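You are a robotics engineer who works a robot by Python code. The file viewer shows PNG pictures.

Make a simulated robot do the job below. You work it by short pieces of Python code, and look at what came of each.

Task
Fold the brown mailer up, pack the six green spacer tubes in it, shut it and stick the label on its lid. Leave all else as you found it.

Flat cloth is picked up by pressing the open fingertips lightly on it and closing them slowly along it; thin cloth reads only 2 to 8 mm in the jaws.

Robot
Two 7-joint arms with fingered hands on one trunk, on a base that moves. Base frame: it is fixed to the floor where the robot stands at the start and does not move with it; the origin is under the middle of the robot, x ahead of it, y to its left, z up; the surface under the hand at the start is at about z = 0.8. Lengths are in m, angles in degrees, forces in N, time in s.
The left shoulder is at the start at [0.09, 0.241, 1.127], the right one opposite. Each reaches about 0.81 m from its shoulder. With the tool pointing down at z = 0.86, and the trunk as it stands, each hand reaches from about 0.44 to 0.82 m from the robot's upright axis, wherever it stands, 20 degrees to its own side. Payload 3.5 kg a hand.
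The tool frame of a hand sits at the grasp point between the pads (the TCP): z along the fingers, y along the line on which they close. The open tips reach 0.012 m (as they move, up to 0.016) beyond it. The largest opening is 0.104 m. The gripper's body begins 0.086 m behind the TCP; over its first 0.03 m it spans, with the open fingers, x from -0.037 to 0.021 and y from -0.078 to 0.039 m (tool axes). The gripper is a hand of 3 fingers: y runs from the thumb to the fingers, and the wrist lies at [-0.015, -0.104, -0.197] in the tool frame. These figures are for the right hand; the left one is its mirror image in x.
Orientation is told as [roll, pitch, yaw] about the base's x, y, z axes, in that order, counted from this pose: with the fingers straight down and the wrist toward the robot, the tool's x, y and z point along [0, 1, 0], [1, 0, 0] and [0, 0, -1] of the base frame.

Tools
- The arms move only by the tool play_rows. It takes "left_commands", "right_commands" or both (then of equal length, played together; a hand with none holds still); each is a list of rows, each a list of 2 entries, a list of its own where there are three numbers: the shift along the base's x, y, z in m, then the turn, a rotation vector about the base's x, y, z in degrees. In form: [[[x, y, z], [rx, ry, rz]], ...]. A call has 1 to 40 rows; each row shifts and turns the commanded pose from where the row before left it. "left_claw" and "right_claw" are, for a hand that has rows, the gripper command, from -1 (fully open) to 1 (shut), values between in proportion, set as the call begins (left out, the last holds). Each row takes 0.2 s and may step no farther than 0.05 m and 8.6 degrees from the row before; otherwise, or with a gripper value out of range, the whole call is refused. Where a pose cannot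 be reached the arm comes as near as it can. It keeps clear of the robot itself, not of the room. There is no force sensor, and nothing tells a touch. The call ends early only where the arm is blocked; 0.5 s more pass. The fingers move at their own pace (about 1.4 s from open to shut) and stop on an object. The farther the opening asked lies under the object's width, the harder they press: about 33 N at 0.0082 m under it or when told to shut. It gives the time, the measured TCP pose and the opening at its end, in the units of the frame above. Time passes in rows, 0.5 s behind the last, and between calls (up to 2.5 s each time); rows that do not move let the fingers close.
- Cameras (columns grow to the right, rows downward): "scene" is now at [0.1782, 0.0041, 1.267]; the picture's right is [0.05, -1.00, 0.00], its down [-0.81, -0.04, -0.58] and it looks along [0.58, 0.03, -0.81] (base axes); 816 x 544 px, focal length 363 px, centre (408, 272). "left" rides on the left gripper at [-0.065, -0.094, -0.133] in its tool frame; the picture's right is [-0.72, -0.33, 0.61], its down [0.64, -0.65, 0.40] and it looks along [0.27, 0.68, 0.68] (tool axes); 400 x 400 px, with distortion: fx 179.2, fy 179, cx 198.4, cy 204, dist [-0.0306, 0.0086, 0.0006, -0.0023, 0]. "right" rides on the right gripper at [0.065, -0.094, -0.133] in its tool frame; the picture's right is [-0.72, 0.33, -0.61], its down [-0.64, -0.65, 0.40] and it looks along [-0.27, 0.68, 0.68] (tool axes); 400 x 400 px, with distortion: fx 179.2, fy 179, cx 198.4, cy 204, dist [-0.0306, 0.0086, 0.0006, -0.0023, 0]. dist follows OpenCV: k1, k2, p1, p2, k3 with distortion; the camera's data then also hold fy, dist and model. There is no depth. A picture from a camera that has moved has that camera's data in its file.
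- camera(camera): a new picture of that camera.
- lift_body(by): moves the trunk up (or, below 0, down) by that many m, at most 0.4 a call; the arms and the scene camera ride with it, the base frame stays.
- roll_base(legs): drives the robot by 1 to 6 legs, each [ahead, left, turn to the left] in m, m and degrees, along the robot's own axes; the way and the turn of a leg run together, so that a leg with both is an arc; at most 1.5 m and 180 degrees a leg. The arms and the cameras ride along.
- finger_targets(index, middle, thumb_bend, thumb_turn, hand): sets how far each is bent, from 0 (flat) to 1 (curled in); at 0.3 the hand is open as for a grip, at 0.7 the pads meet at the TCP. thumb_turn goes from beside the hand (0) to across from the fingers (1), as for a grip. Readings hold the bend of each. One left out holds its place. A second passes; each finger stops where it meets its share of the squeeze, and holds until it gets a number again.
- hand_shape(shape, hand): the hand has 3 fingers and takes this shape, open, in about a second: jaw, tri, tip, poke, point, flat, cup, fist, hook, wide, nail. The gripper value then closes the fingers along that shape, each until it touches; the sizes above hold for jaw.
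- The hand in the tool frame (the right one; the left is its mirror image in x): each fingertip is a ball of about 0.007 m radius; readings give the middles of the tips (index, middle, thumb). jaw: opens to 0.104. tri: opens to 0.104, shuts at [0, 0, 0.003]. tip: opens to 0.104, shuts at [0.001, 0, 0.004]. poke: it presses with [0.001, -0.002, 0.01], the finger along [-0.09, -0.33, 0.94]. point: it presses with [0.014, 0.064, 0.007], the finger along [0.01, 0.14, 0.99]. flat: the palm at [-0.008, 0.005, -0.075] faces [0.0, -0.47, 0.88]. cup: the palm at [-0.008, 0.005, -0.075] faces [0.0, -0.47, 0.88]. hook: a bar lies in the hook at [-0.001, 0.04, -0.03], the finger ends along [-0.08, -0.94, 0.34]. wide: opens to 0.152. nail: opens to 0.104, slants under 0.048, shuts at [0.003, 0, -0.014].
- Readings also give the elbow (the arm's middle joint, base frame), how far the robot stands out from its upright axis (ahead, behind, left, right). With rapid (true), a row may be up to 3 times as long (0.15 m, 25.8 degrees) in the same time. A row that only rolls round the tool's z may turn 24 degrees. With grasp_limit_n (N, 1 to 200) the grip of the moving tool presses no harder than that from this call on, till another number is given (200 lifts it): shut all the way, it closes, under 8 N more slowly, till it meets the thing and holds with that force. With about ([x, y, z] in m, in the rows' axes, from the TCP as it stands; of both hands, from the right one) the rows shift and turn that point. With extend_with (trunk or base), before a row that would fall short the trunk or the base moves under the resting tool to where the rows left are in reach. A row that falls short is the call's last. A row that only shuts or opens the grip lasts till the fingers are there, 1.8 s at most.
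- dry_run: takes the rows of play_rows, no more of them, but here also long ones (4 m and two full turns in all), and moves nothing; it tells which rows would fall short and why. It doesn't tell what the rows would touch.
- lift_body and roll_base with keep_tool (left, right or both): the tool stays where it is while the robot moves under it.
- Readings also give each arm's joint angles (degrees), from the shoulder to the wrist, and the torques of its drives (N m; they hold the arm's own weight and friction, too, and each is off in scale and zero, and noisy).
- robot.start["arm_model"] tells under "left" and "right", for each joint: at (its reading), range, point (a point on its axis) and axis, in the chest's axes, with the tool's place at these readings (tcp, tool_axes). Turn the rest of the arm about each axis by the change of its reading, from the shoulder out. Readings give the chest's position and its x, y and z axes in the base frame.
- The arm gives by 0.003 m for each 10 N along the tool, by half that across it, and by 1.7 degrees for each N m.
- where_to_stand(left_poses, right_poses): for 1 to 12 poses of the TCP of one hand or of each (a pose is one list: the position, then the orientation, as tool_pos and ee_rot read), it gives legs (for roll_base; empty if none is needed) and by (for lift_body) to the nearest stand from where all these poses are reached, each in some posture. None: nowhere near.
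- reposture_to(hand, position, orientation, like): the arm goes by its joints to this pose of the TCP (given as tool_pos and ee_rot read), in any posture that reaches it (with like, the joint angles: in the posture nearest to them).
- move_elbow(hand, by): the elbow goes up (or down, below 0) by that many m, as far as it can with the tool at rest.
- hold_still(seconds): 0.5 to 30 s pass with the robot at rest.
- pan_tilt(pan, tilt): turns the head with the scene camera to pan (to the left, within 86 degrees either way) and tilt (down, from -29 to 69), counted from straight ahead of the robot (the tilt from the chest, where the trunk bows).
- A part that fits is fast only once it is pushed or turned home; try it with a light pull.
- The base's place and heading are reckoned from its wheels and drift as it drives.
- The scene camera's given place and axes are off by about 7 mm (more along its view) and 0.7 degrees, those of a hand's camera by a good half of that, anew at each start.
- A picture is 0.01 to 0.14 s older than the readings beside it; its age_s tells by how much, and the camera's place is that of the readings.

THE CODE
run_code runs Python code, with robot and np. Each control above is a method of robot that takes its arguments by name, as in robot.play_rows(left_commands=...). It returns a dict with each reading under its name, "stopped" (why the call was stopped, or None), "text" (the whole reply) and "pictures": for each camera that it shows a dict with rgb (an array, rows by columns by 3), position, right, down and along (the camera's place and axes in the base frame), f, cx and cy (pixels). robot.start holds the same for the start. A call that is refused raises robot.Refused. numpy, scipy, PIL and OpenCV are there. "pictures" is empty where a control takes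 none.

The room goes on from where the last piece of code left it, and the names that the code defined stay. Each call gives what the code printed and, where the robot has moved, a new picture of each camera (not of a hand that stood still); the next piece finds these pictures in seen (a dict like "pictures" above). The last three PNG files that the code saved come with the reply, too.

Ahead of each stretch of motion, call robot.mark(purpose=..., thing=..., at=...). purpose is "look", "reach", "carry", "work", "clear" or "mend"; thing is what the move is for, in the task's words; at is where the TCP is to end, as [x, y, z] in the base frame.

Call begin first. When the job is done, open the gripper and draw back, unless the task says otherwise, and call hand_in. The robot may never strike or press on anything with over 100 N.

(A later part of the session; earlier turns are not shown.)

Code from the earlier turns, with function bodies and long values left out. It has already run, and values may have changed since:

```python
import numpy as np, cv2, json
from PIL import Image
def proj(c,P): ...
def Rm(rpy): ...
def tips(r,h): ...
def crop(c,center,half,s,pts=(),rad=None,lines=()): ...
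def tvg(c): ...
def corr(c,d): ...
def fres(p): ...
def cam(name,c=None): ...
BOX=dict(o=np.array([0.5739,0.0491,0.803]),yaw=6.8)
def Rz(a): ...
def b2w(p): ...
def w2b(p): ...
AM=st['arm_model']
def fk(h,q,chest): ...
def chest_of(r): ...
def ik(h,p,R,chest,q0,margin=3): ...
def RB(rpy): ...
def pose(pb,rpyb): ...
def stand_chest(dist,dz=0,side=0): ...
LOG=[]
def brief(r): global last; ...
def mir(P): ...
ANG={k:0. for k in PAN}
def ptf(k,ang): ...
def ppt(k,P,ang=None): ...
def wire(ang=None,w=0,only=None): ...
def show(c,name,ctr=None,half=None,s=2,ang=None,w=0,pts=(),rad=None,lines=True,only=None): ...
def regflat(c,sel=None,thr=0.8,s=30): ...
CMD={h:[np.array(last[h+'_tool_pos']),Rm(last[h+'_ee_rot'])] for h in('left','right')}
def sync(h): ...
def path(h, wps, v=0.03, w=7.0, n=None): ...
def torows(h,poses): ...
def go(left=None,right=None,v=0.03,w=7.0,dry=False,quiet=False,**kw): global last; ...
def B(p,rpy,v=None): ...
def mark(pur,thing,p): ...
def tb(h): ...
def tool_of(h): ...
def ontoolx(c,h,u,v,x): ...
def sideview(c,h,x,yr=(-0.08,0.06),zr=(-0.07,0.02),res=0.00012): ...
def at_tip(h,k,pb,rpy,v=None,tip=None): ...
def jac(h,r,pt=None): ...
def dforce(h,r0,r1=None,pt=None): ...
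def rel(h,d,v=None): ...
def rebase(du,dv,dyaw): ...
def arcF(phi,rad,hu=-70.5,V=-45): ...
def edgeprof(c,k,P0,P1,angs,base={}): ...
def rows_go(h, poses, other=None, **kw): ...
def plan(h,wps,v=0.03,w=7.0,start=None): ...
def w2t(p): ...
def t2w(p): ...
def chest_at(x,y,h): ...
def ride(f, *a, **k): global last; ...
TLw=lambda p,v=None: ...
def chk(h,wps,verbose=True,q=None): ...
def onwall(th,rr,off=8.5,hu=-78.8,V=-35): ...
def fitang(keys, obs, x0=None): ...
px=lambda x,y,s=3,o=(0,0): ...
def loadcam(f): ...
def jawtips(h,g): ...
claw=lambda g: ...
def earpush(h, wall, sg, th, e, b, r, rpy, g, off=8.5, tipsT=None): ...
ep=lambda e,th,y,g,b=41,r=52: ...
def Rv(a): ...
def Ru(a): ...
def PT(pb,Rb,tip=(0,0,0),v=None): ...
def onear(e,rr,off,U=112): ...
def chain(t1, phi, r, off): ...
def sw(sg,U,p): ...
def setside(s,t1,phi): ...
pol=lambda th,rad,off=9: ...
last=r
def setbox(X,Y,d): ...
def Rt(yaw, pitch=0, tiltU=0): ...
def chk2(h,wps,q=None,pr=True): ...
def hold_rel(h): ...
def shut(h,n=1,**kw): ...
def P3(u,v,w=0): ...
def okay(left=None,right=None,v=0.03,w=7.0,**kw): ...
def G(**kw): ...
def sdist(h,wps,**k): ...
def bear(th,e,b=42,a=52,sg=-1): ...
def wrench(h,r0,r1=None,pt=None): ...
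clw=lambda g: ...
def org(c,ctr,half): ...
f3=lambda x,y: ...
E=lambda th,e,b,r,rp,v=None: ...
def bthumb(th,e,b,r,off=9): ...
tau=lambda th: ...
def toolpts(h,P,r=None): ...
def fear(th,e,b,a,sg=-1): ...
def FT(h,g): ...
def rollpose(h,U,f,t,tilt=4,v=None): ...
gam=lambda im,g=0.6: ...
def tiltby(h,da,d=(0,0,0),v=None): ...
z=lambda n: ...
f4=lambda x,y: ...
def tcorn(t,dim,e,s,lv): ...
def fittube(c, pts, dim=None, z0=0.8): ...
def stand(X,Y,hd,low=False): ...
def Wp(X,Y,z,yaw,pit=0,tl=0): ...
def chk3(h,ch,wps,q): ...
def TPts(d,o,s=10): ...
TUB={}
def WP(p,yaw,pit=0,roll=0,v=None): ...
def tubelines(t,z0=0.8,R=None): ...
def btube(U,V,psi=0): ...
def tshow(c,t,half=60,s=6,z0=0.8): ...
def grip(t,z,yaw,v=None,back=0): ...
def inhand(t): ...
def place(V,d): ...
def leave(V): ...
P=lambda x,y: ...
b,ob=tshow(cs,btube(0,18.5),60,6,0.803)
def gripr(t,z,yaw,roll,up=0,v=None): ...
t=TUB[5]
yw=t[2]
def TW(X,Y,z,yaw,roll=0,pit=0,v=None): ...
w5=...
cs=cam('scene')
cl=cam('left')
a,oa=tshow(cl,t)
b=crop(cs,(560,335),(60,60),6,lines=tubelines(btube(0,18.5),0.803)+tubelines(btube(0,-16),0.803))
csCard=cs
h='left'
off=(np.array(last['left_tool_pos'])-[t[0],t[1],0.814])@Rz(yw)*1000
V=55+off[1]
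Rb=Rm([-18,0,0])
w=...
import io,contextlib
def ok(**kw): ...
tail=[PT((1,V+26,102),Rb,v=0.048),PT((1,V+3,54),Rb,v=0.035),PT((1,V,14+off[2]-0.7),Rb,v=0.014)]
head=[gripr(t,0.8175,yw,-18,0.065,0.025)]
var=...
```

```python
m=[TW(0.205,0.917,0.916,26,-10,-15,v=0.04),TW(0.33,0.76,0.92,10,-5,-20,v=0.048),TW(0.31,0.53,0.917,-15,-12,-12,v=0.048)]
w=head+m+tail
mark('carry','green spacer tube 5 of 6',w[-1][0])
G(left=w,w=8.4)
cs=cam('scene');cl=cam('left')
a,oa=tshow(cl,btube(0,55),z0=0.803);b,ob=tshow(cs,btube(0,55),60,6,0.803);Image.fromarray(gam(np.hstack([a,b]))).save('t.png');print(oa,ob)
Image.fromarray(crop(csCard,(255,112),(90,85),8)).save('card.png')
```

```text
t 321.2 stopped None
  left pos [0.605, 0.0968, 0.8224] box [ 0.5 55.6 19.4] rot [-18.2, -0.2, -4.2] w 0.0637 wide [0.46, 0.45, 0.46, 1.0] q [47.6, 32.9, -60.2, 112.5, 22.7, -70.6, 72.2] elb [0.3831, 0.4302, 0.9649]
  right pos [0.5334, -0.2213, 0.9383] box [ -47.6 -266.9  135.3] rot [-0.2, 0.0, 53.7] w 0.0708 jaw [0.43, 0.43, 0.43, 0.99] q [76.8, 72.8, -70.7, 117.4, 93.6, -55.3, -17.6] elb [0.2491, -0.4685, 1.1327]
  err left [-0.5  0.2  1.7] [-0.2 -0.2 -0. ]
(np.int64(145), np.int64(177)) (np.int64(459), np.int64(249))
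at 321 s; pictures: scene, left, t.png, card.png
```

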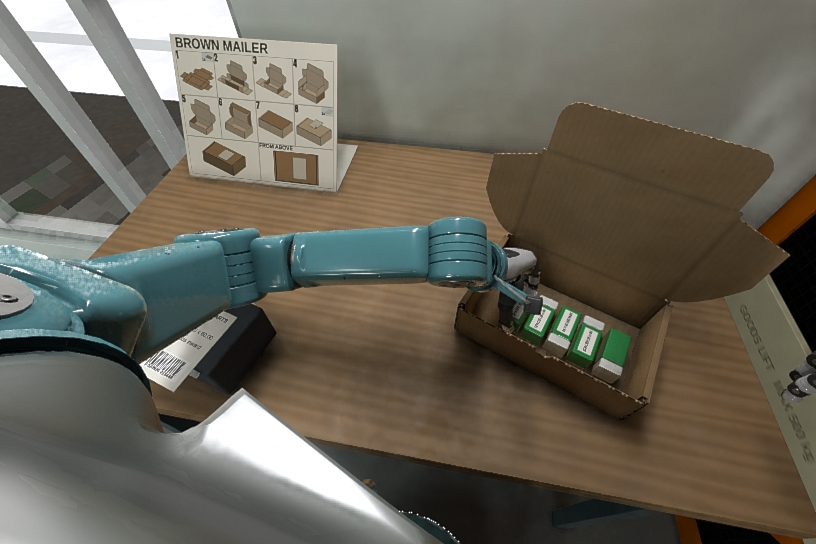

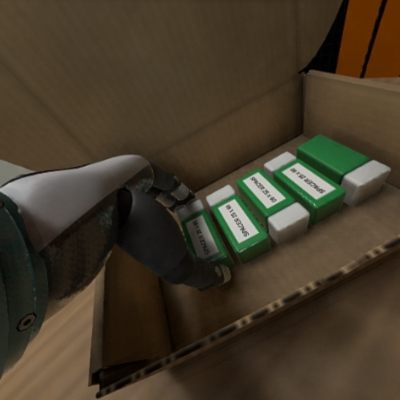

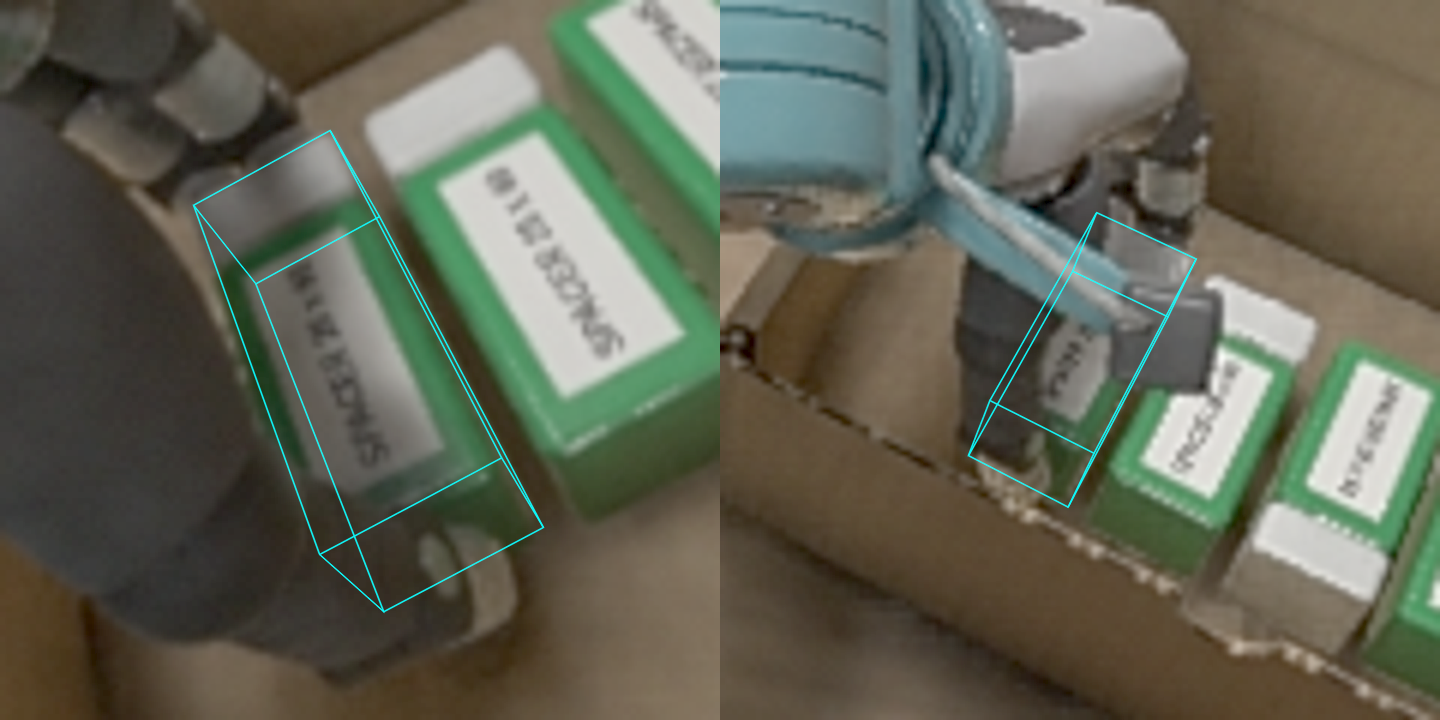

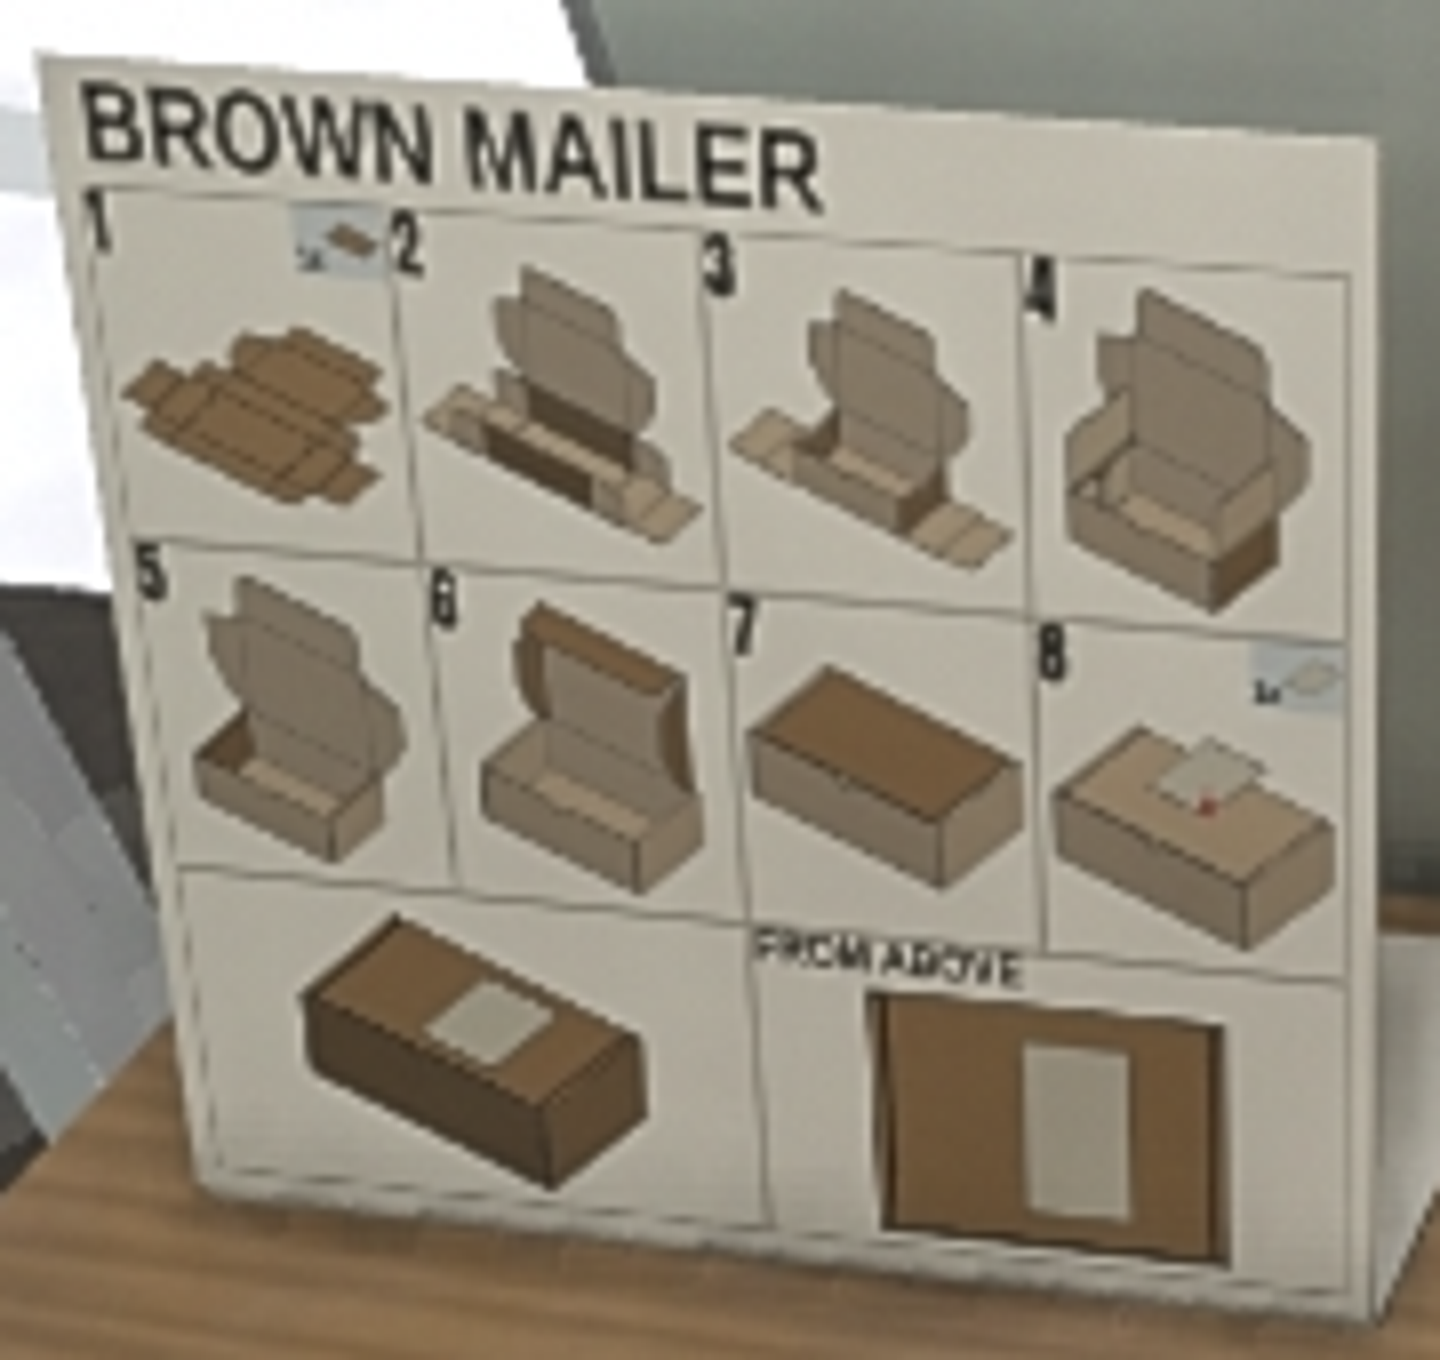

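```python
h='left'
mark('clear','green spacer tube 5 of 6',CMD[h][0]+[0,0,0.08])
shut('left',1,c=clw(88))
r=robot.move_elbow(hand='left',by=0.11);brief(r)
t=TUB[6];yw=t[2]+180
w6=[PT((1,V+4,54),Rb,v=0.035),PT((1,V+26,100),Rm([-12,0,0]),v=0.045),TW(0.29,0.53,0.915,-12,0,v=0.048),TW(0.31,0.78,0.912,18,0,v=0.048),TW(0.22,0.98,0.895,30,0,v=0.048),grip(t,0.862,yw,0.045),grip(t,0.816,yw,0.025)]
print(sdist(h,w6),ok(left=w6,w=8.4))
q=np.array(last['left_joint angles']);ch=chest_of(last)
for x in plan(h,w6,w=8.4)[::2]+[w6[-1]]:
    q,e=ik(h,x[0],x[1],ch,q,margin=1);print(w2t(x[0]).round(3),q.round(),round(e,1),w2t(fk(h,q,ch)[2][3]).round(2))
back=[rel(h,(0,0,0))]
cs=cam('scene');Image.fromarray(np.hstack([crop(csCard,(200,335),(90,70),4),crop(cs,(200,335),(90,70),4)])).save('d.png')
```

```text
t 322.5 stopped None
  left pos [0.605, 0.0971, 0.8229] box [ 0.5 55.9 19.9] rot [-18.2, -0.2, -4.2] w 0.0872 wide [0.36, 0.36, 0.37, 0.98] q [47.6, 32.9, -60.2, 112.6, 22.7, -70.7, 72.2] elb [0.3831, 0.4302, 0.9649]
  right pos [0.5334, -0.2212, 0.9383] box [ -47.6 -266.8  135.3] rot [-0.2, 0.0, 53.7] w 0.0708 jaw [0.43, 0.43, 0.43, 0.99] q [76.8, 72.8, -70.7, 117.4, 93.6, -55.3, -17.6] elb [0.2491, -0.4685, 1.1327]
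t 324.1 stopped None
  left pos [0.6051, 0.0967, 0.8225] box [ 0.6 55.5 19.5] rot [-18.3, -0.2, -4.1] w 0.0872 wide [0.36, 0.36, 0.37, 0.98] q [81.1, 37.6, -100.8, 112.8, 27.5, -58.0, 102.0] elb [0.4476, 0.4396, 1.08]
  right pos [0.5335, -0.2212, 0.938] box [ -47.5 -266.7  135. ] rot [-0.2, 0.0, 53.7] w 0.0708 jaw [0.43, 0.43, 0.43, 0.99] q [76.9, 72.8, -70.6, 117.5, 93.7, -55.4, -17.5] elb [0.2505, -0.4679, 1.1295]
[0.371 0.357 0.342 0.326 0.313 0.303 0.295 0.287 0.285 0.289 0.299 0.313
 0.311 0.316 0.327 0.343 0.352 0.351 0.356 0.364 0.374] (True, '')
[0.241 0.345 0.055] [ 85.  39. -99. 116.  33. -60. 100.] 0.0 [0.2  0.73 0.3 ]
[0.259 0.403 0.106] [ 95.  46. -99. 123.  43. -70.  93.] 0.0 [0.2  0.76 0.34]
[0.282 0.496 0.113] [  98.   59. -100.  129.   45.  -75.   88.] 0.0 [0.17 0.82 0.35]
[0.295 0.591 0.114] [  98.   74. -101.  133.   44.  -75.   85.] 0.0 [0.12 0.88 0.36]
[0.302 0.686 0.113] [  98.   89. -101.  132.   44.  -73.   82.] 0.0 [0.06 0.93 0.36]
[0.309 0.781 0.112] [  98.  101. -101.  127.   46.  -69.   78.] 0.0 [0.01 0.95 0.36]
[0.27  0.868 0.104] [  96.  116. -102.  126.   47.  -60.   70.] 0.0 [-0.07  0.97  0.36]
[0.231 0.956 0.097] [  94.  127. -102.  119.   52.  -51.   60.] 0.0 [-0.13  0.96  0.37]
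[0.164 1.006 0.077] [  91.  138. -107.  117.   54.  -38.   52.] 0.0 [-0.19  0.95  0.39]
[0.119 1.027 0.041] [  92.  143. -116.  114.   51.  -29.   48.] 0.0 [-0.21  0.94  0.38]
[0.119 1.027 0.016] [  97.  142. -121.  112.   47.  -29.   49.] 0.0 [-0.21  0.94  0.36]
at 324 s; pictures: scene, left, d.png
```

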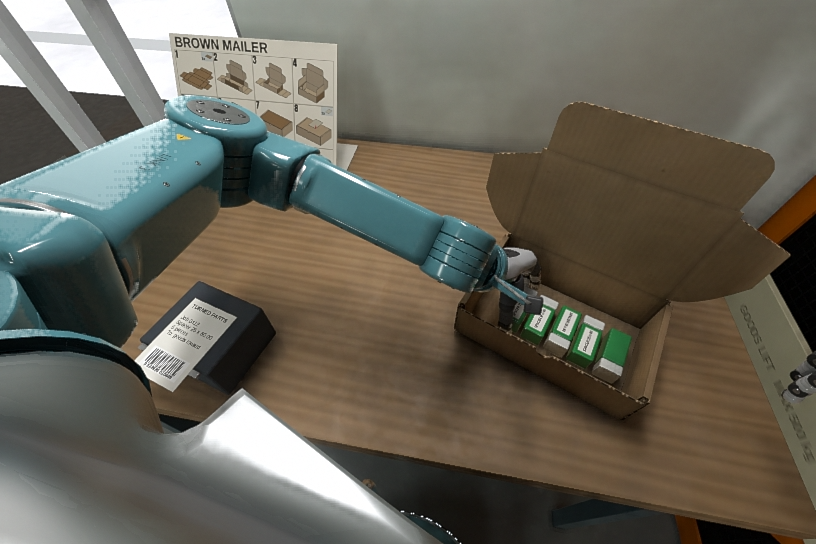

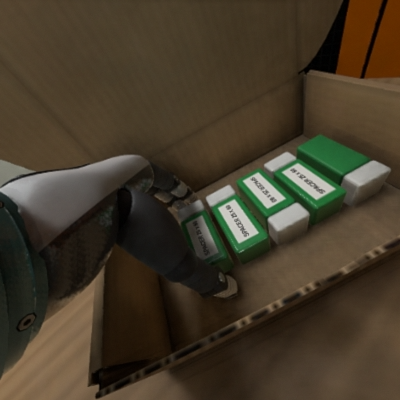

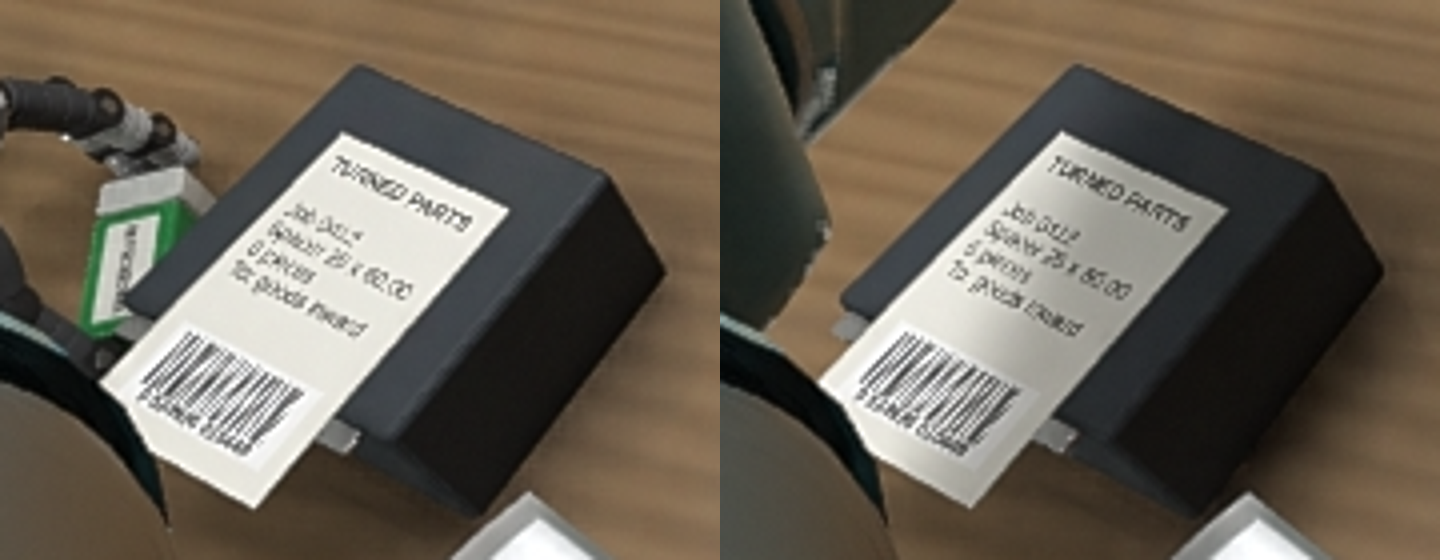

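```python
w6=[PT((1,V+4,54),Rb,v=0.035),PT((1,V+26,100),Rm([-12,0,0]),v=0.045),TW(0.29,0.53,0.915,-12,0,v=0.048),TW(0.31,0.78,0.912,18,6,v=0.048),TW(0.22,0.98,0.897,30,12,v=0.048),gripr(t,0.817,yw,12,0.045,0.045),gripr(t,0.817,yw,12,0,0.022)]
print(sdist(h,w6))
mark('reach','green spacer tube 6 of 6',w6[-1][0])
G(left=w6,w=8.4)
cs=cam('scene');cl=cam('left');clLabel2=cl
a,oa=tshow(cl,t);b=crop(cs,(540,325),(60,60),6,lines=tubelines(btube(0,21),0.803)+tubelines(btube(0,55),0.803));Image.fromarray(gam(np.hstack([a,b]))).save('t.png');print(oa,inhand(t))
off=(np.array(last['left_tool_pos'])-[t[0],t[1],0.814])@Rz(yw)*1000;print(off)
V=88.5+off[1];Rb=Rm([12,0,0])
w=[gripr(t,0.817,yw,12,0.045,0.025),TW(0.22,0.98,0.905,30,12,v=0.048),TW(0.31,0.78,0.915,18,10,v=0.048),TW(0.30,0.55,0.917,-12,12,v=0.048),PT((1,V+10,104),Rb,v=0.048),PT((1,V-1,62),Rb,v=0.035),PT((1,V,14+off[2]-0.7),Rb,v=0.016)]
print(sdist(h,w),ok(left=w,w=8.4))
```

```text
[0.371 0.357 0.343 0.329 0.315 0.305 0.298 0.29  0.287 0.288 0.295 0.306
 0.311 0.31  0.314 0.323 0.336 0.333 0.328 0.33  0.339 0.35 ]
t 328.6 stopped None
  left pos [0.2705, 0.7081, 0.8184] box [-377.8  640.8   15.4] rot [11.9, 0.2, 48.5] w 0.0872 wide [0.36, 0.36, 0.37, 0.98] q [93.7, 137.7, -121.8, 117.4, 28.4, -40.9, 64.1] elb [0.0028, 0.5332, 1.1703]
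  right pos [0.5333, -0.2211, 0.9384] box [ -47.7 -266.7  135.4] rot [-0.2, 0.0, 53.7] w 0.0708 jaw [0.43, 0.43, 0.43, 0.99] q [76.4, 72.7, -70.4, 117.3, 93.5, -55.3, -17.6] elb [0.2492, -0.4665, 1.132]
  err left [-2.9 -0.3  1.6] [-0.2  0.1 -0.2]
(np.int64(144), np.int64(173)) [-0.00141604  0.00206233  0.0041909 ]
[-2.04478149  0.53000668  4.4       ]
[0.352 0.339 0.329 0.329 0.336 0.329 0.318 0.311 0.31  0.314 0.303 0.296
 0.294 0.298 0.307 0.314 0.327 0.344 0.363 0.375 0.38  0.385 0.391] (True, '')
at 329 s; pictures: scene, left, t.png
```

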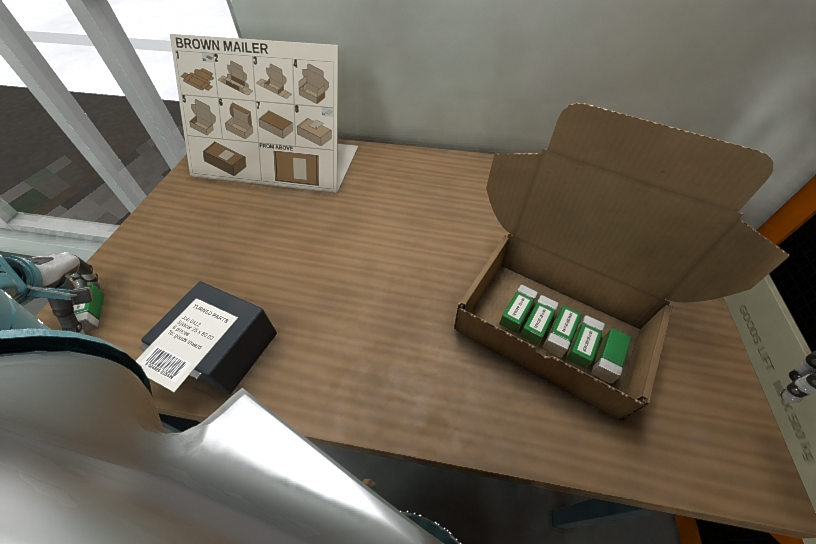

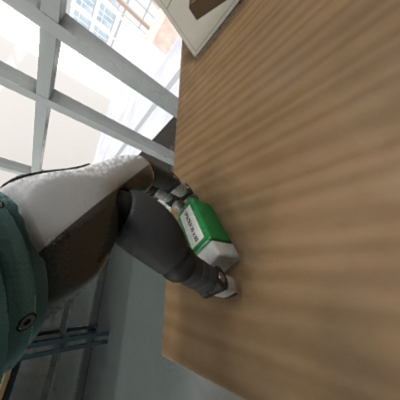

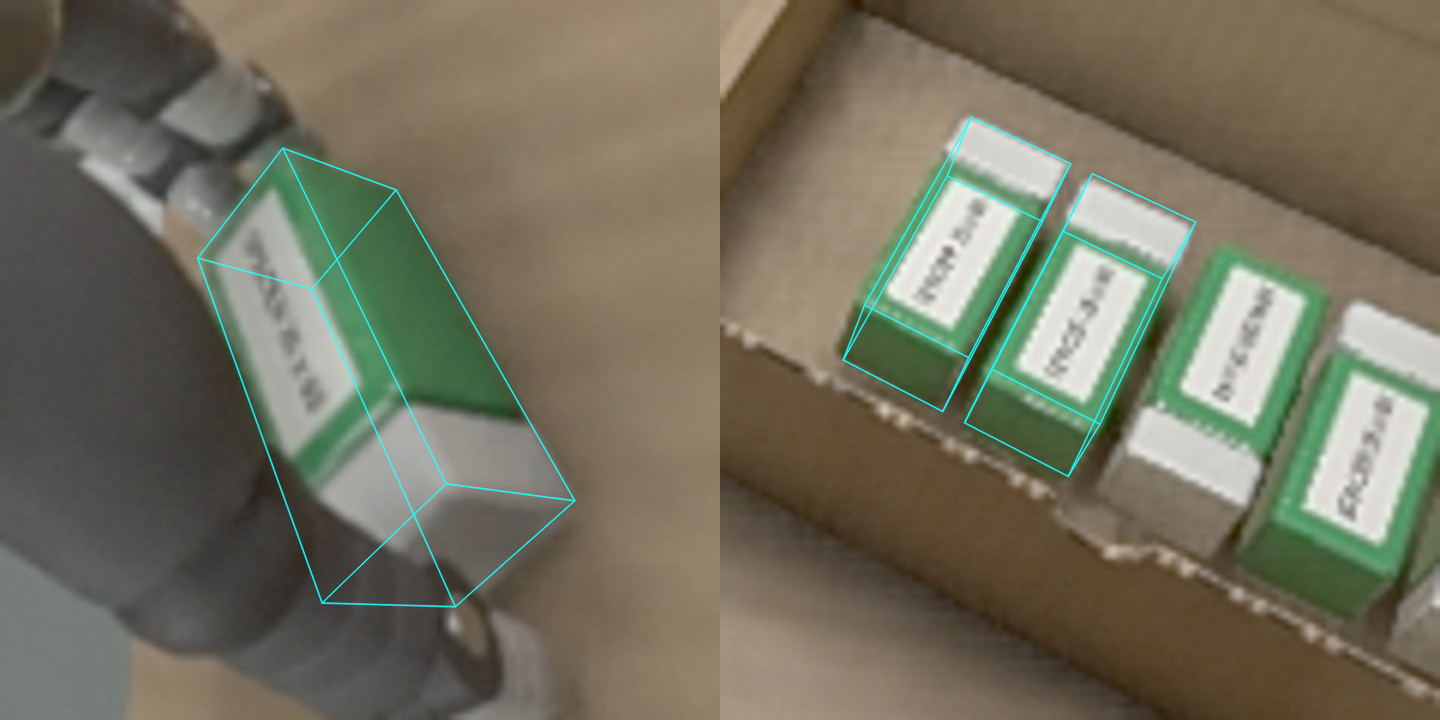

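```python
csFull=cs
shut('left',1)
mark('carry','green spacer tube 6 of 6',w[-1][0])
G(left=w,w=8.4)
cs=cam('scene');cl=cam('left')
a,oa=tshow(cl,btube(0,88.5),z0=0.803);b,ob=tshow(cs,btube(0,88.5),60,6,0.803);Image.fromarray(gam(np.hstack([a,b]))).save('t.png');print(oa,ob)
Image.fromarray(gam(crop(csFull,(630,260),(190,165),4,lines=wire()))).save('s2.png')
```

```text
t 330.2 stopped None
  left pos [0.2708, 0.7081, 0.8187] box [-377.6  640.8   15.7] rot [11.9, 0.2, 48.5] w 0.0664 wide [0.44, 0.43, 0.45, 0.99] q [93.7, 137.7, -121.7, 117.4, 28.5, -40.9, 64.0] elb [0.0028, 0.5332, 1.1703]
  right pos [0.5334, -0.2213, 0.9383] box [ -47.6 -266.9  135.3] rot [-0.2, 0.0, 53.7] w 0.0708 jaw [0.43, 0.43, 0.43, 0.99] q [76.4, 72.7, -70.4, 117.3, 93.5, -55.3, -17.6] elb [0.2492, -0.4665, 1.132]
t 335.1 stopped None
  left pos [0.6054, 0.1301, 0.8217] box [-1.5 88.9 18.7] rot [11.5, -0.1, -3.9] w 0.0647 wide [0.44, 0.44, 0.46, 1.0] q [80.6, 26.0, -97.7, 108.4, 31.1, -89.1, 85.2] elb [0.4692, 0.384, 1.0694]
  right pos [0.5333, -0.2213, 0.9384] box [ -47.7 -266.9  135.4] rot [-0.2, 0.0, 53.7] w 0.0708 jaw [0.43, 0.43, 0.43, 0.99] q [76.6, 72.8, -70.3, 117.5, 93.6, -55.5, -17.5] elb [0.2481, -0.4658, 1.1326]
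  err left [-2.5 -0.2  1. ] [-0.5 -0.1  0.3]
(np.int64(146), np.int64(173)) (np.int64(439), np.int64(239))
at 335 s; pictures: scene, left, t.png, s2.png
```

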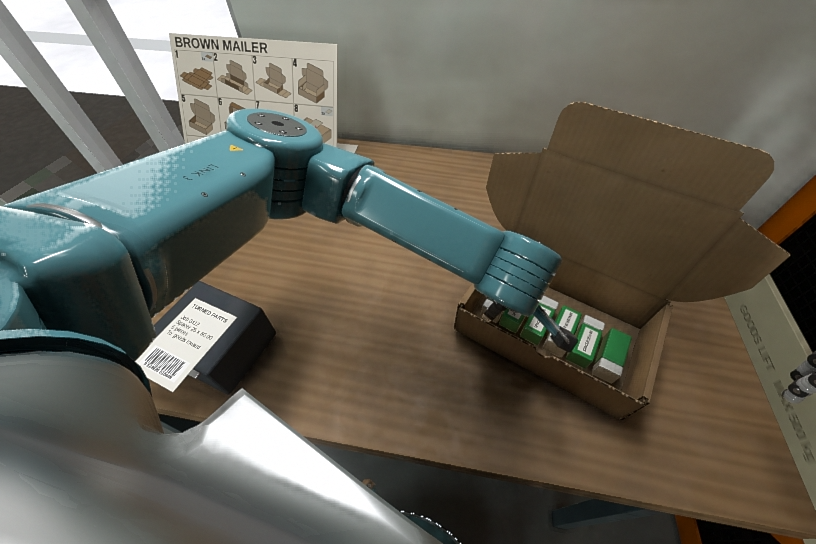

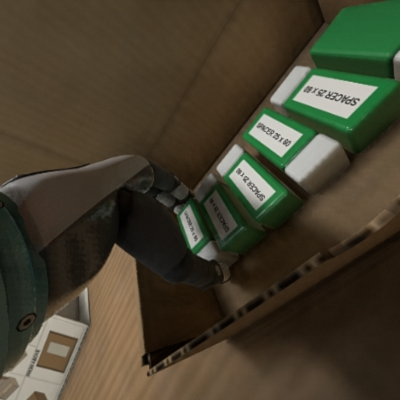

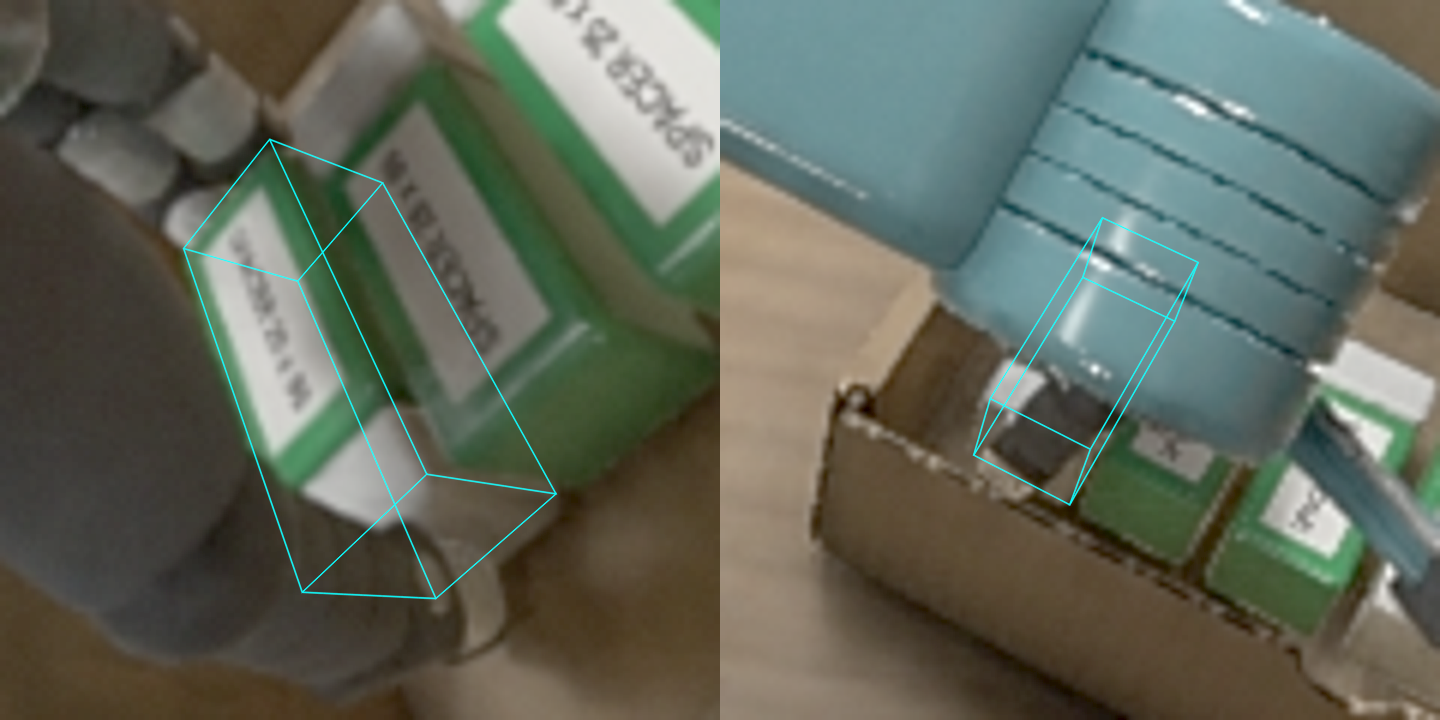

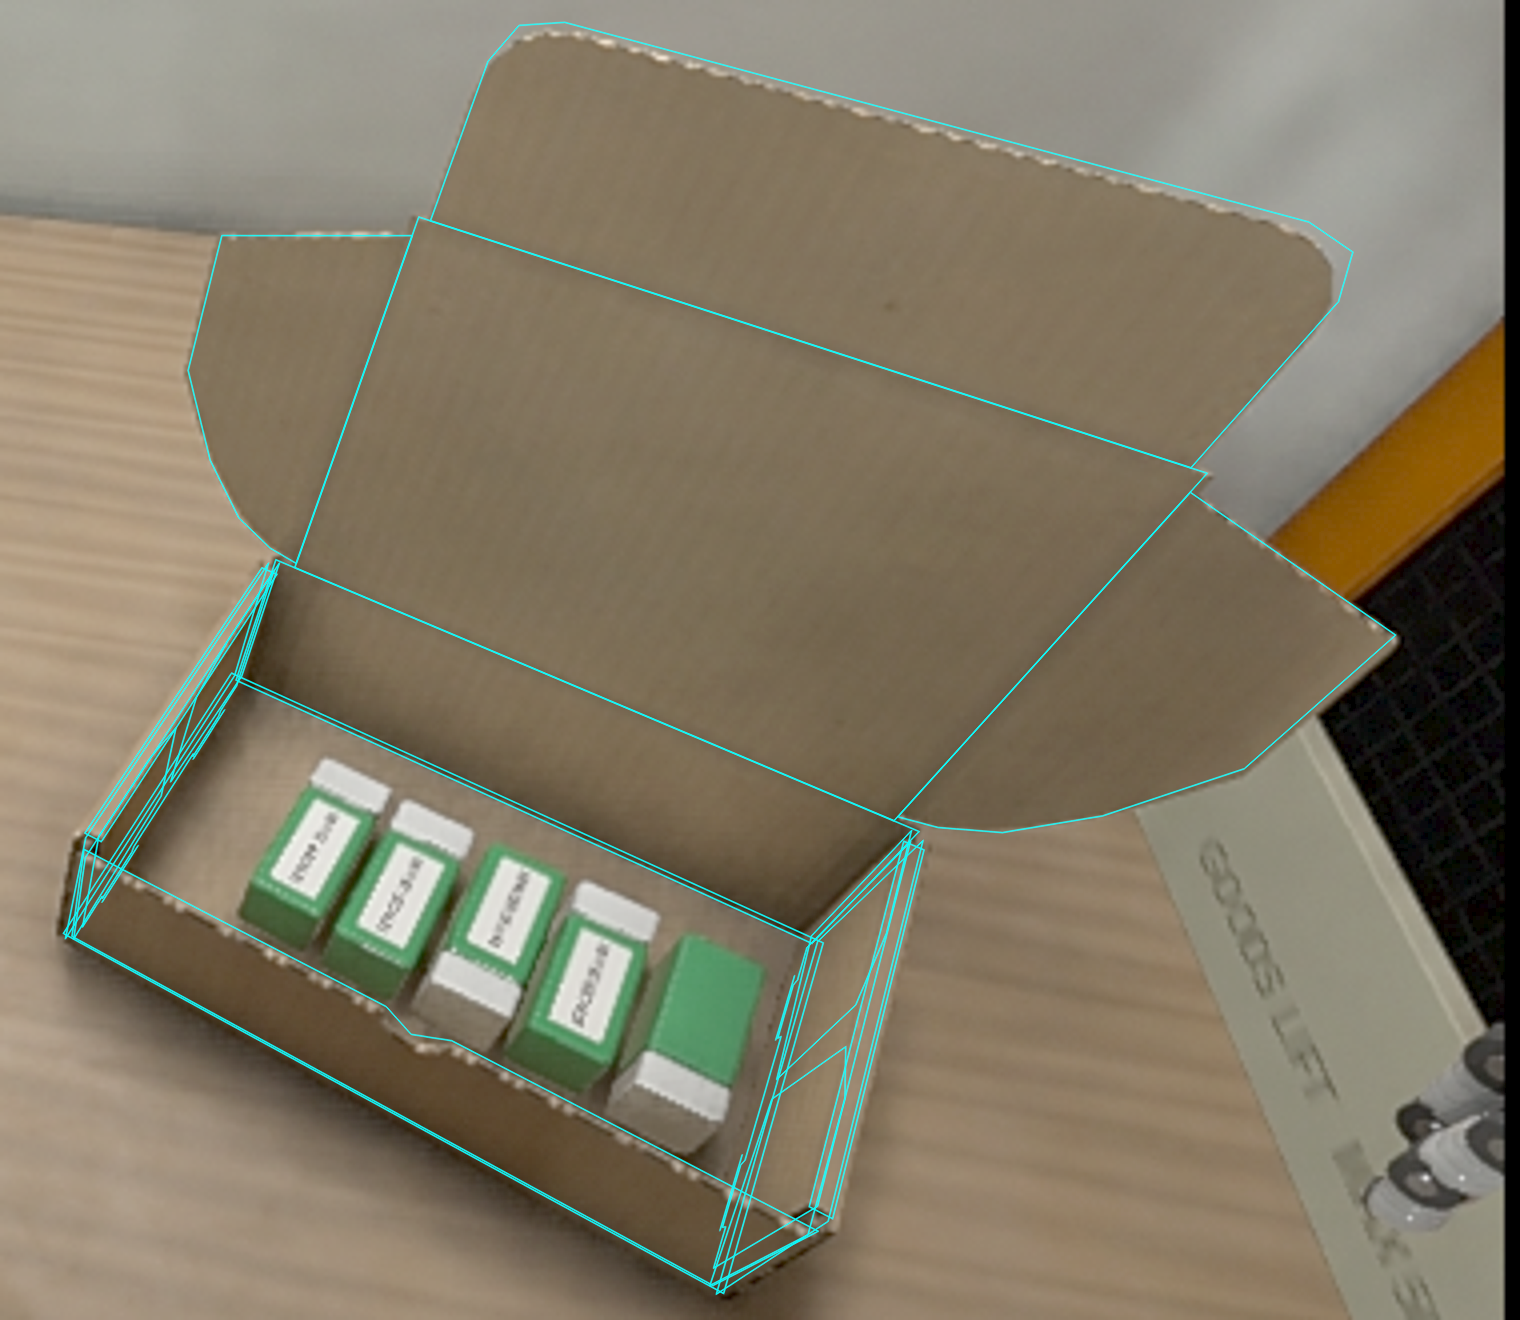

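```python
byT={r['t']:r for r in LOG}
for a,b in[(298.2,299.4),(308.2,309.4),(321.2,322.5)]:
    print(dforce('left',byT[b],byT[a]),(np.array(byT[a]['left_joint torques'])-byT[b]['left_joint torques']).round(2),np.array(byT[a]['left_tool_pos'])-byT[b]['left_tool_pos'])
o=(440,95);P=lambda x,y:px(x,y,4,o)
# lid corners in the last clear picture
obs=[(csFull,'lid',(305.7,114,-1.5),P(415,216)),(csFull,'lid',(305.7,-114,-1.5),P(1211,478)),(csFull,'dL',(277,178,-1.5),P(220,234)),(csFull,'dR',(277,-178,-1.5),P(1399,641)),
(csFull,'tuck',(374,60,-1.5),P(668,58)),(csFull,'tuck',(374,-60,-1.5),P(1165,194))]
print(fitang(['lid','dL','dR'],obs[:4],[-2,0,-3]))
for tk in(0,3,6,-3,-6):
    print(tk,[((proj(csFull,b2w(ppt('tuck',(374,v,-1.5),{'tuck':tk})))[0]-o+0.5)*4-0.5).round() for v in(60,-60)])
ch=chest_of(last)
for h in('left','right'): print(h,(w2b(fk(h,np.array(last[h+'_joint angles']),ch)[2][1])*1000).round())
print(AM['right']['range'])
```

```text
[ 0.3 -0.   0.1] [ 0.29  0.07 -0.14  0.06 -0.07 -0.05  0.12] [-1.e-04 -3.e-04 -3.e-04]
[-0.8  0.1  0.7] [0.26 0.46 0.   0.39 0.08 0.05 0.  ] [ 0.0002 -0.0002 -0.0004]
[-0.1  0.4  1. ] [-0.1   0.46  0.38  0.34 -0.13  0.06  0.02] [ 0.     -0.0003 -0.0005]
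({'lid': np.float64(-0.7), 'dL': np.float64(-1.1), 'dR': np.float64(-1.2)}, array([ 0.3,  0.8, -1.1, -0.4,  0.3,  0.3, -0.7,  0.1]))
0 [array([681.,  51.]), array([1158.,  179.])]
3 [array([678.,  55.]), array([1158.,  184.])]
6 [array([675.,  61.]), array([1157.,  191.])]
-3 [array([683.,  48.]), array([1158.,  174.])]
-6 [array([685.,  45.]), array([1157.,  170.])]
left [-424.  227.  363.]
right [-425. -254.  363.]
[[-66.0, 170.0], [-23.0, 147.0], [-147.0, 147.0], [2.0, 144.0], [-164.0, 164.0], [-115.0, 115.0], [-172.0, 172.0]]
at 335 s; pictures: none, as the robot has not moved
```

```python
ANG.update(lid=-0.7,dL=-1,dR=-1,tuck=3)
def lidf(beta,Bw=85.4):
    b,w=np.radians([beta,Bw]);H=np.array([78.8+72.9*np.cos(w),0,-1.5+72.9*np.sin(w)])
    return H,np.array([np.cos(b),0,np.sin(b)]),np.array([-np.sin(b),0,np.cos(b)])
def LP(beta,s,n,V,Bw=85.4):
    H,e1,nv=lidf(beta,Bw);return H+s*e1+n*nv+[0,V,0]
def flapthumb(e,d,off=9):
    e=np.radians(e);return d*np.sin(e)-off*np.cos(e),114+d*np.cos(e)+off*np.sin(e)
def pins(h,beta,s,nT,VT,nF,g,gam_=22,v=None,pr=False):
    sg=1 if h=='left' else -1;H,e1,nv=lidf(beta);T=LP(beta,s,nT,sg*VT);tp=jawtips(h,g)*1000
    tl=beta-90+gam_
    def f(yaw):
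        R=Rt(-sg*yaw,0,tl);P=T+(tp[:2]-tp[2])@R.T;return ((P-H)@nv).min()-nF
    from scipy.optimize import brentq
    yaw=brentq(f,30,150);R=Rt(-sg*yaw,0,tl)
    if pr: print(h,'yaw %.0f'%yaw,'tilt %.0f'%tl,(T+(tp-tp[2])@R.T).round().tolist())
    return PT(T,R,tp[2]/1000,v=v)
def flappinch(h,beta,s,d,e,tl,Bw=85.4,v=None):
    sg=1 if h=='left' else -1;n,V=flapthumb(e,d,0)
    return PT(LP(beta,s,n,sg*V,Bw),Rt(-sg*90,0,tl),np.array([0,0,0.0035]),v=v)
W={}
for h in('left','right'):
    sg=1 if h=='left' else -1
    pre=pins(h,84.7,110,-16,198,14,90,pr=True);at=pins(h,84.7,110,-16,165,14,90,v=0.018,pr=True)
    pb,Rb=w2b(pre[0])*1000,Rz(BOX['yaw']).T@pre[1]
    pre2=PT(pb+[-45,sg*4,0],Rb,v=0.04)
    if h=='left': w=[PT((-1,87,56),Rm([12,0,0]),v=0.035),PT((-3,90,108),Rt(-10,0,3),v=0.04),pre2,pre+(0.025,),at]
    else: w=[pre2,pre+(0.025,),at]
    A=[pins(h,88,110,*flapthumb(e,d),9,90,v=0.012,pr=True) for e,d in[(0,51),(17,51),(34,50),(50,49)]]
    Bp=[pins(h,88,112,*flapthumb(72,47),16,58,v=0.012,pr=True),pins(h,88,113,*flapthumb(95,45),34,25,24,v=0.012,pr=True)]
    C=[flappinch(h,88,114,44,95,22)]
    Dp=[flappinch(h,b,114,44,95,tl,v=0.015) for b,tl in[(98,38),(108,54),(118,70),(128,84)]]
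    W[h]=(w,A,Bp,C,Dp)
    allw=w+A+Bp+C+Dp
    print(sdist(h,allw)[::3]);q=np.array(last[h+'_joint angles']);ch=chest_of(last)
    for x in allw:
        q,e=ik(h,x[0],x[1],ch,q,margin=1);pts=fk(h,q,ch)[2];print('  ',(w2b(x[0])*1000).round(),q.round(),round(e,1),'elb',w2t(pts[3]).round(2))
print(ok(left=W['left'][0],right=W['right'][0],w=8.4))
```

```text
left yaw 114 tilt 17 [[65.0, 106.0, 164.0], [80.0, 99.0, 169.0], [111.0, 198.0, 179.0]]
left yaw 114 tilt 17 [[65.0, 73.0, 164.0], [80.0, 66.0, 169.0], [111.0, 165.0, 179.0]]
left yaw 107 tilt 20 [[64.0, 67.0, 168.0], [79.0, 62.0, 173.0], [97.0, 165.0, 181.0]]
left yaw 98 tilt 20 [[64.0, 63.0, 173.0], [79.0, 61.0, 179.0], [82.0, 165.0, 181.0]]
left yaw 89 tilt 20 [[64.0, 56.0, 179.0], [80.0, 57.0, 185.0], [68.0, 160.0, 182.0]]
left yaw 83 tilt 20 [[64.0, 48.0, 184.0], [80.0, 51.0, 190.0], [57.0, 152.0, 182.0]]
left yaw 76 tilt 20 [[57.0, 66.0, 187.0], [73.0, 70.0, 193.0], [47.0, 137.0, 185.0]]
left yaw 88 tilt 22 [[39.0, 80.0, 183.0], [55.0, 80.0, 189.0], [43.0, 119.0, 186.0]]
[0.391 0.34  0.339 0.358 0.388 0.423 0.46  0.512 0.473 0.421 0.409 0.322
 0.271 0.283]
   [-1. 87. 56.] [ 84.  26. -95. 111.  36. -93.  83.] 0.0 elb [0.21 0.66 0.29]
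   [ -3.  90. 108.] [ 87.  39. -89. 121.  39. -79.  77.] 0.0 elb [0.21 0.72 0.31]
   [ 44. 155. 176.] [ 87.  40. -68.  85. 105. -81. -77.] 0.0 elb [0.21 0.73 0.33]
   [ 89. 151. 176.] [ 90.  32. -69.  68. 104. -83. -85.] 0.0 elb [0.21 0.69 0.33]
   [ 89. 118. 176.] [ 90.  29. -70.  68. 103. -82. -82.] 0.0 elb [0.21 0.67 0.33]
   [ 82. 115. 178.] [ 88.  34. -69.  80. 100. -74. -71.] 0.0 elb [0.21 0.7  0.33]
   [ 74. 114. 182.] [ 87.  38. -69.  87.  96. -68. -60.] 0.0 elb [0.21 0.72 0.32]
   [ 67. 108. 185.] [ 86.  41. -68.  94.  92. -63. -47.] 0.0 elb [0.2  0.73 0.32]
   [ 62. 101. 187.] [ 85.  42. -69.  99.  86. -60. -36.] 0.0 elb [0.2  0.74 0.32]
   [ 54. 102. 190.] [ 84.  44. -68. 104.  81. -58. -26.] 0.0 elb [0.2  0.75 0.32]
   [ 42. 100. 189.] [ 85.  44. -68. 103.  86. -61. -39.] 0.0 elb [0.2  0.75 0.32]
   [ 44. 110. 190.] [ 85.  45. -68. 102.  89. -62. -43.] 0.0 elb [0.2  0.75 0.32]
   [ 23. 110. 181.] [ 77.  52. -67. 120.  67. -52. -35.] 0.0 elb [0.18 0.79 0.3 ]
   [  5. 110. 168.] [ 63.  57. -64. 132.  38. -45. -27.] 0.0 elb [0.15 0.82 0.27]
   [-11. 110. 152.] [ 42.  57. -58. 137.   4. -38. -23.] 0.0 elb [0.11 0.84 0.22]
   [-24. 110. 134.] [ 18.  51. -46. 133. -25. -26. -21.] 0.0 elb [0.05 0.85 0.17]
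right yaw 114 tilt 17 [[65.0, -106.0, 164.0], [80.0, -99.0, 169.0], [111.0, -198.0, 179.0]]
right yaw 114 tilt 17 [[65.0, -73.0, 164.0], [80.0, -66.0, 169.0], [111.0, -165.0, 179.0]]
right yaw 107 tilt 20 [[64.0, -67.0, 168.0], [79.0, -62.0, 173.0], [97.0, -165.0, 181.0]]
right yaw 98 tilt 20 [[64.0, -63.0, 173.0], [79.0, -61.0, 179.0], [82.0, -165.0, 181.0]]
right yaw 89 tilt 20 [[64.0, -56.0, 179.0], [80.0, -57.0, 185.0], [68.0, -160.0, 182.0]]
right yaw 83 tilt 20 [[64.0, -48.0, 184.0], [80.0, -51.0, 190.0], [57.0, -152.0, 182.0]]
right yaw 76 tilt 20 [[57.0, -66.0, 187.0], [73.0, -70.0, 193.0], [47.0, -137.0, 185.0]]
right yaw 88 tilt 22 [[39.0, -80.0, 183.0], [55.0, -80.0, 189.0], [43.0, -119.0, 186.0]]
[0.352 0.388 0.429 0.478 0.513 0.457 0.405 0.378 0.301 0.27 ]
   [  44. -155.  176.] [ 88.  37. -69.  85. 103. -79. -74.] 0.0 elb [-0.1  -0.03  0.33]
   [  89. -151.  176.] [ 90.  30. -70.  68. 104. -82. -82.] 0.0 elb [-0.07 -0.    0.33]
   [  89. -118.  176.] [ 91.  26. -70.  68. 103. -80. -79.] 0.0 elb [-0.05  0.01  0.33]
   [  82. -115.  178.] [ 89.  31. -70.  79.  98. -73. -69.] 0.0 elb [-0.07 -0.01  0.33]
   [  74. -114.  182.] [ 87.  35. -70.  87.  95. -67. -57.] 0.0 elb [-0.09 -0.02  0.32]
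   [  67. -108.  185.] [ 87.  37. -70.  93.  89. -62. -44.] 0.0 elb [-0.1  -0.03  0.32]
   [  62. -101.  187.] [ 86.  38. -70.  98.  83. -59. -33.] 0.0 elb [-0.11 -0.03  0.32]
   [  54. -102.  190.] [ 85.  41. -70. 104.  78. -58. -22.] 0.0 elb [-0.12 -0.03  0.32]
   [  42. -100.  189.] [ 86.  40. -70. 103.  84. -61. -36.] 0.0 elb [-0.11 -0.03  0.32]
   [  44. -110.  190.] [ 86.  41. -69. 102.  86. -62. -40.] 0.0 elb [-0.12 -0.04  0.32]
   [  23. -110.  181.] [ 78.  48. -68. 120.  63. -53. -31.] 0.0 elb [-0.16 -0.05  0.3 ]
   [   5. -110.  168.] [ 65.  51. -66. 132.  34. -49. -24.] 0.0 elb [-0.19 -0.05  0.26]
   [ -11. -110.  152.] [ 46.  52. -63. 136.   1. -43. -21.] 0.0 elb [-0.23 -0.04  0.21]
   [ -24. -110.  134.] [ 27.  49. -57. 133. -30. -32. -17.] 0.0 elb [-0.28 -0.01  0.16]
(True, '')
at 335 s; pictures: scene
```

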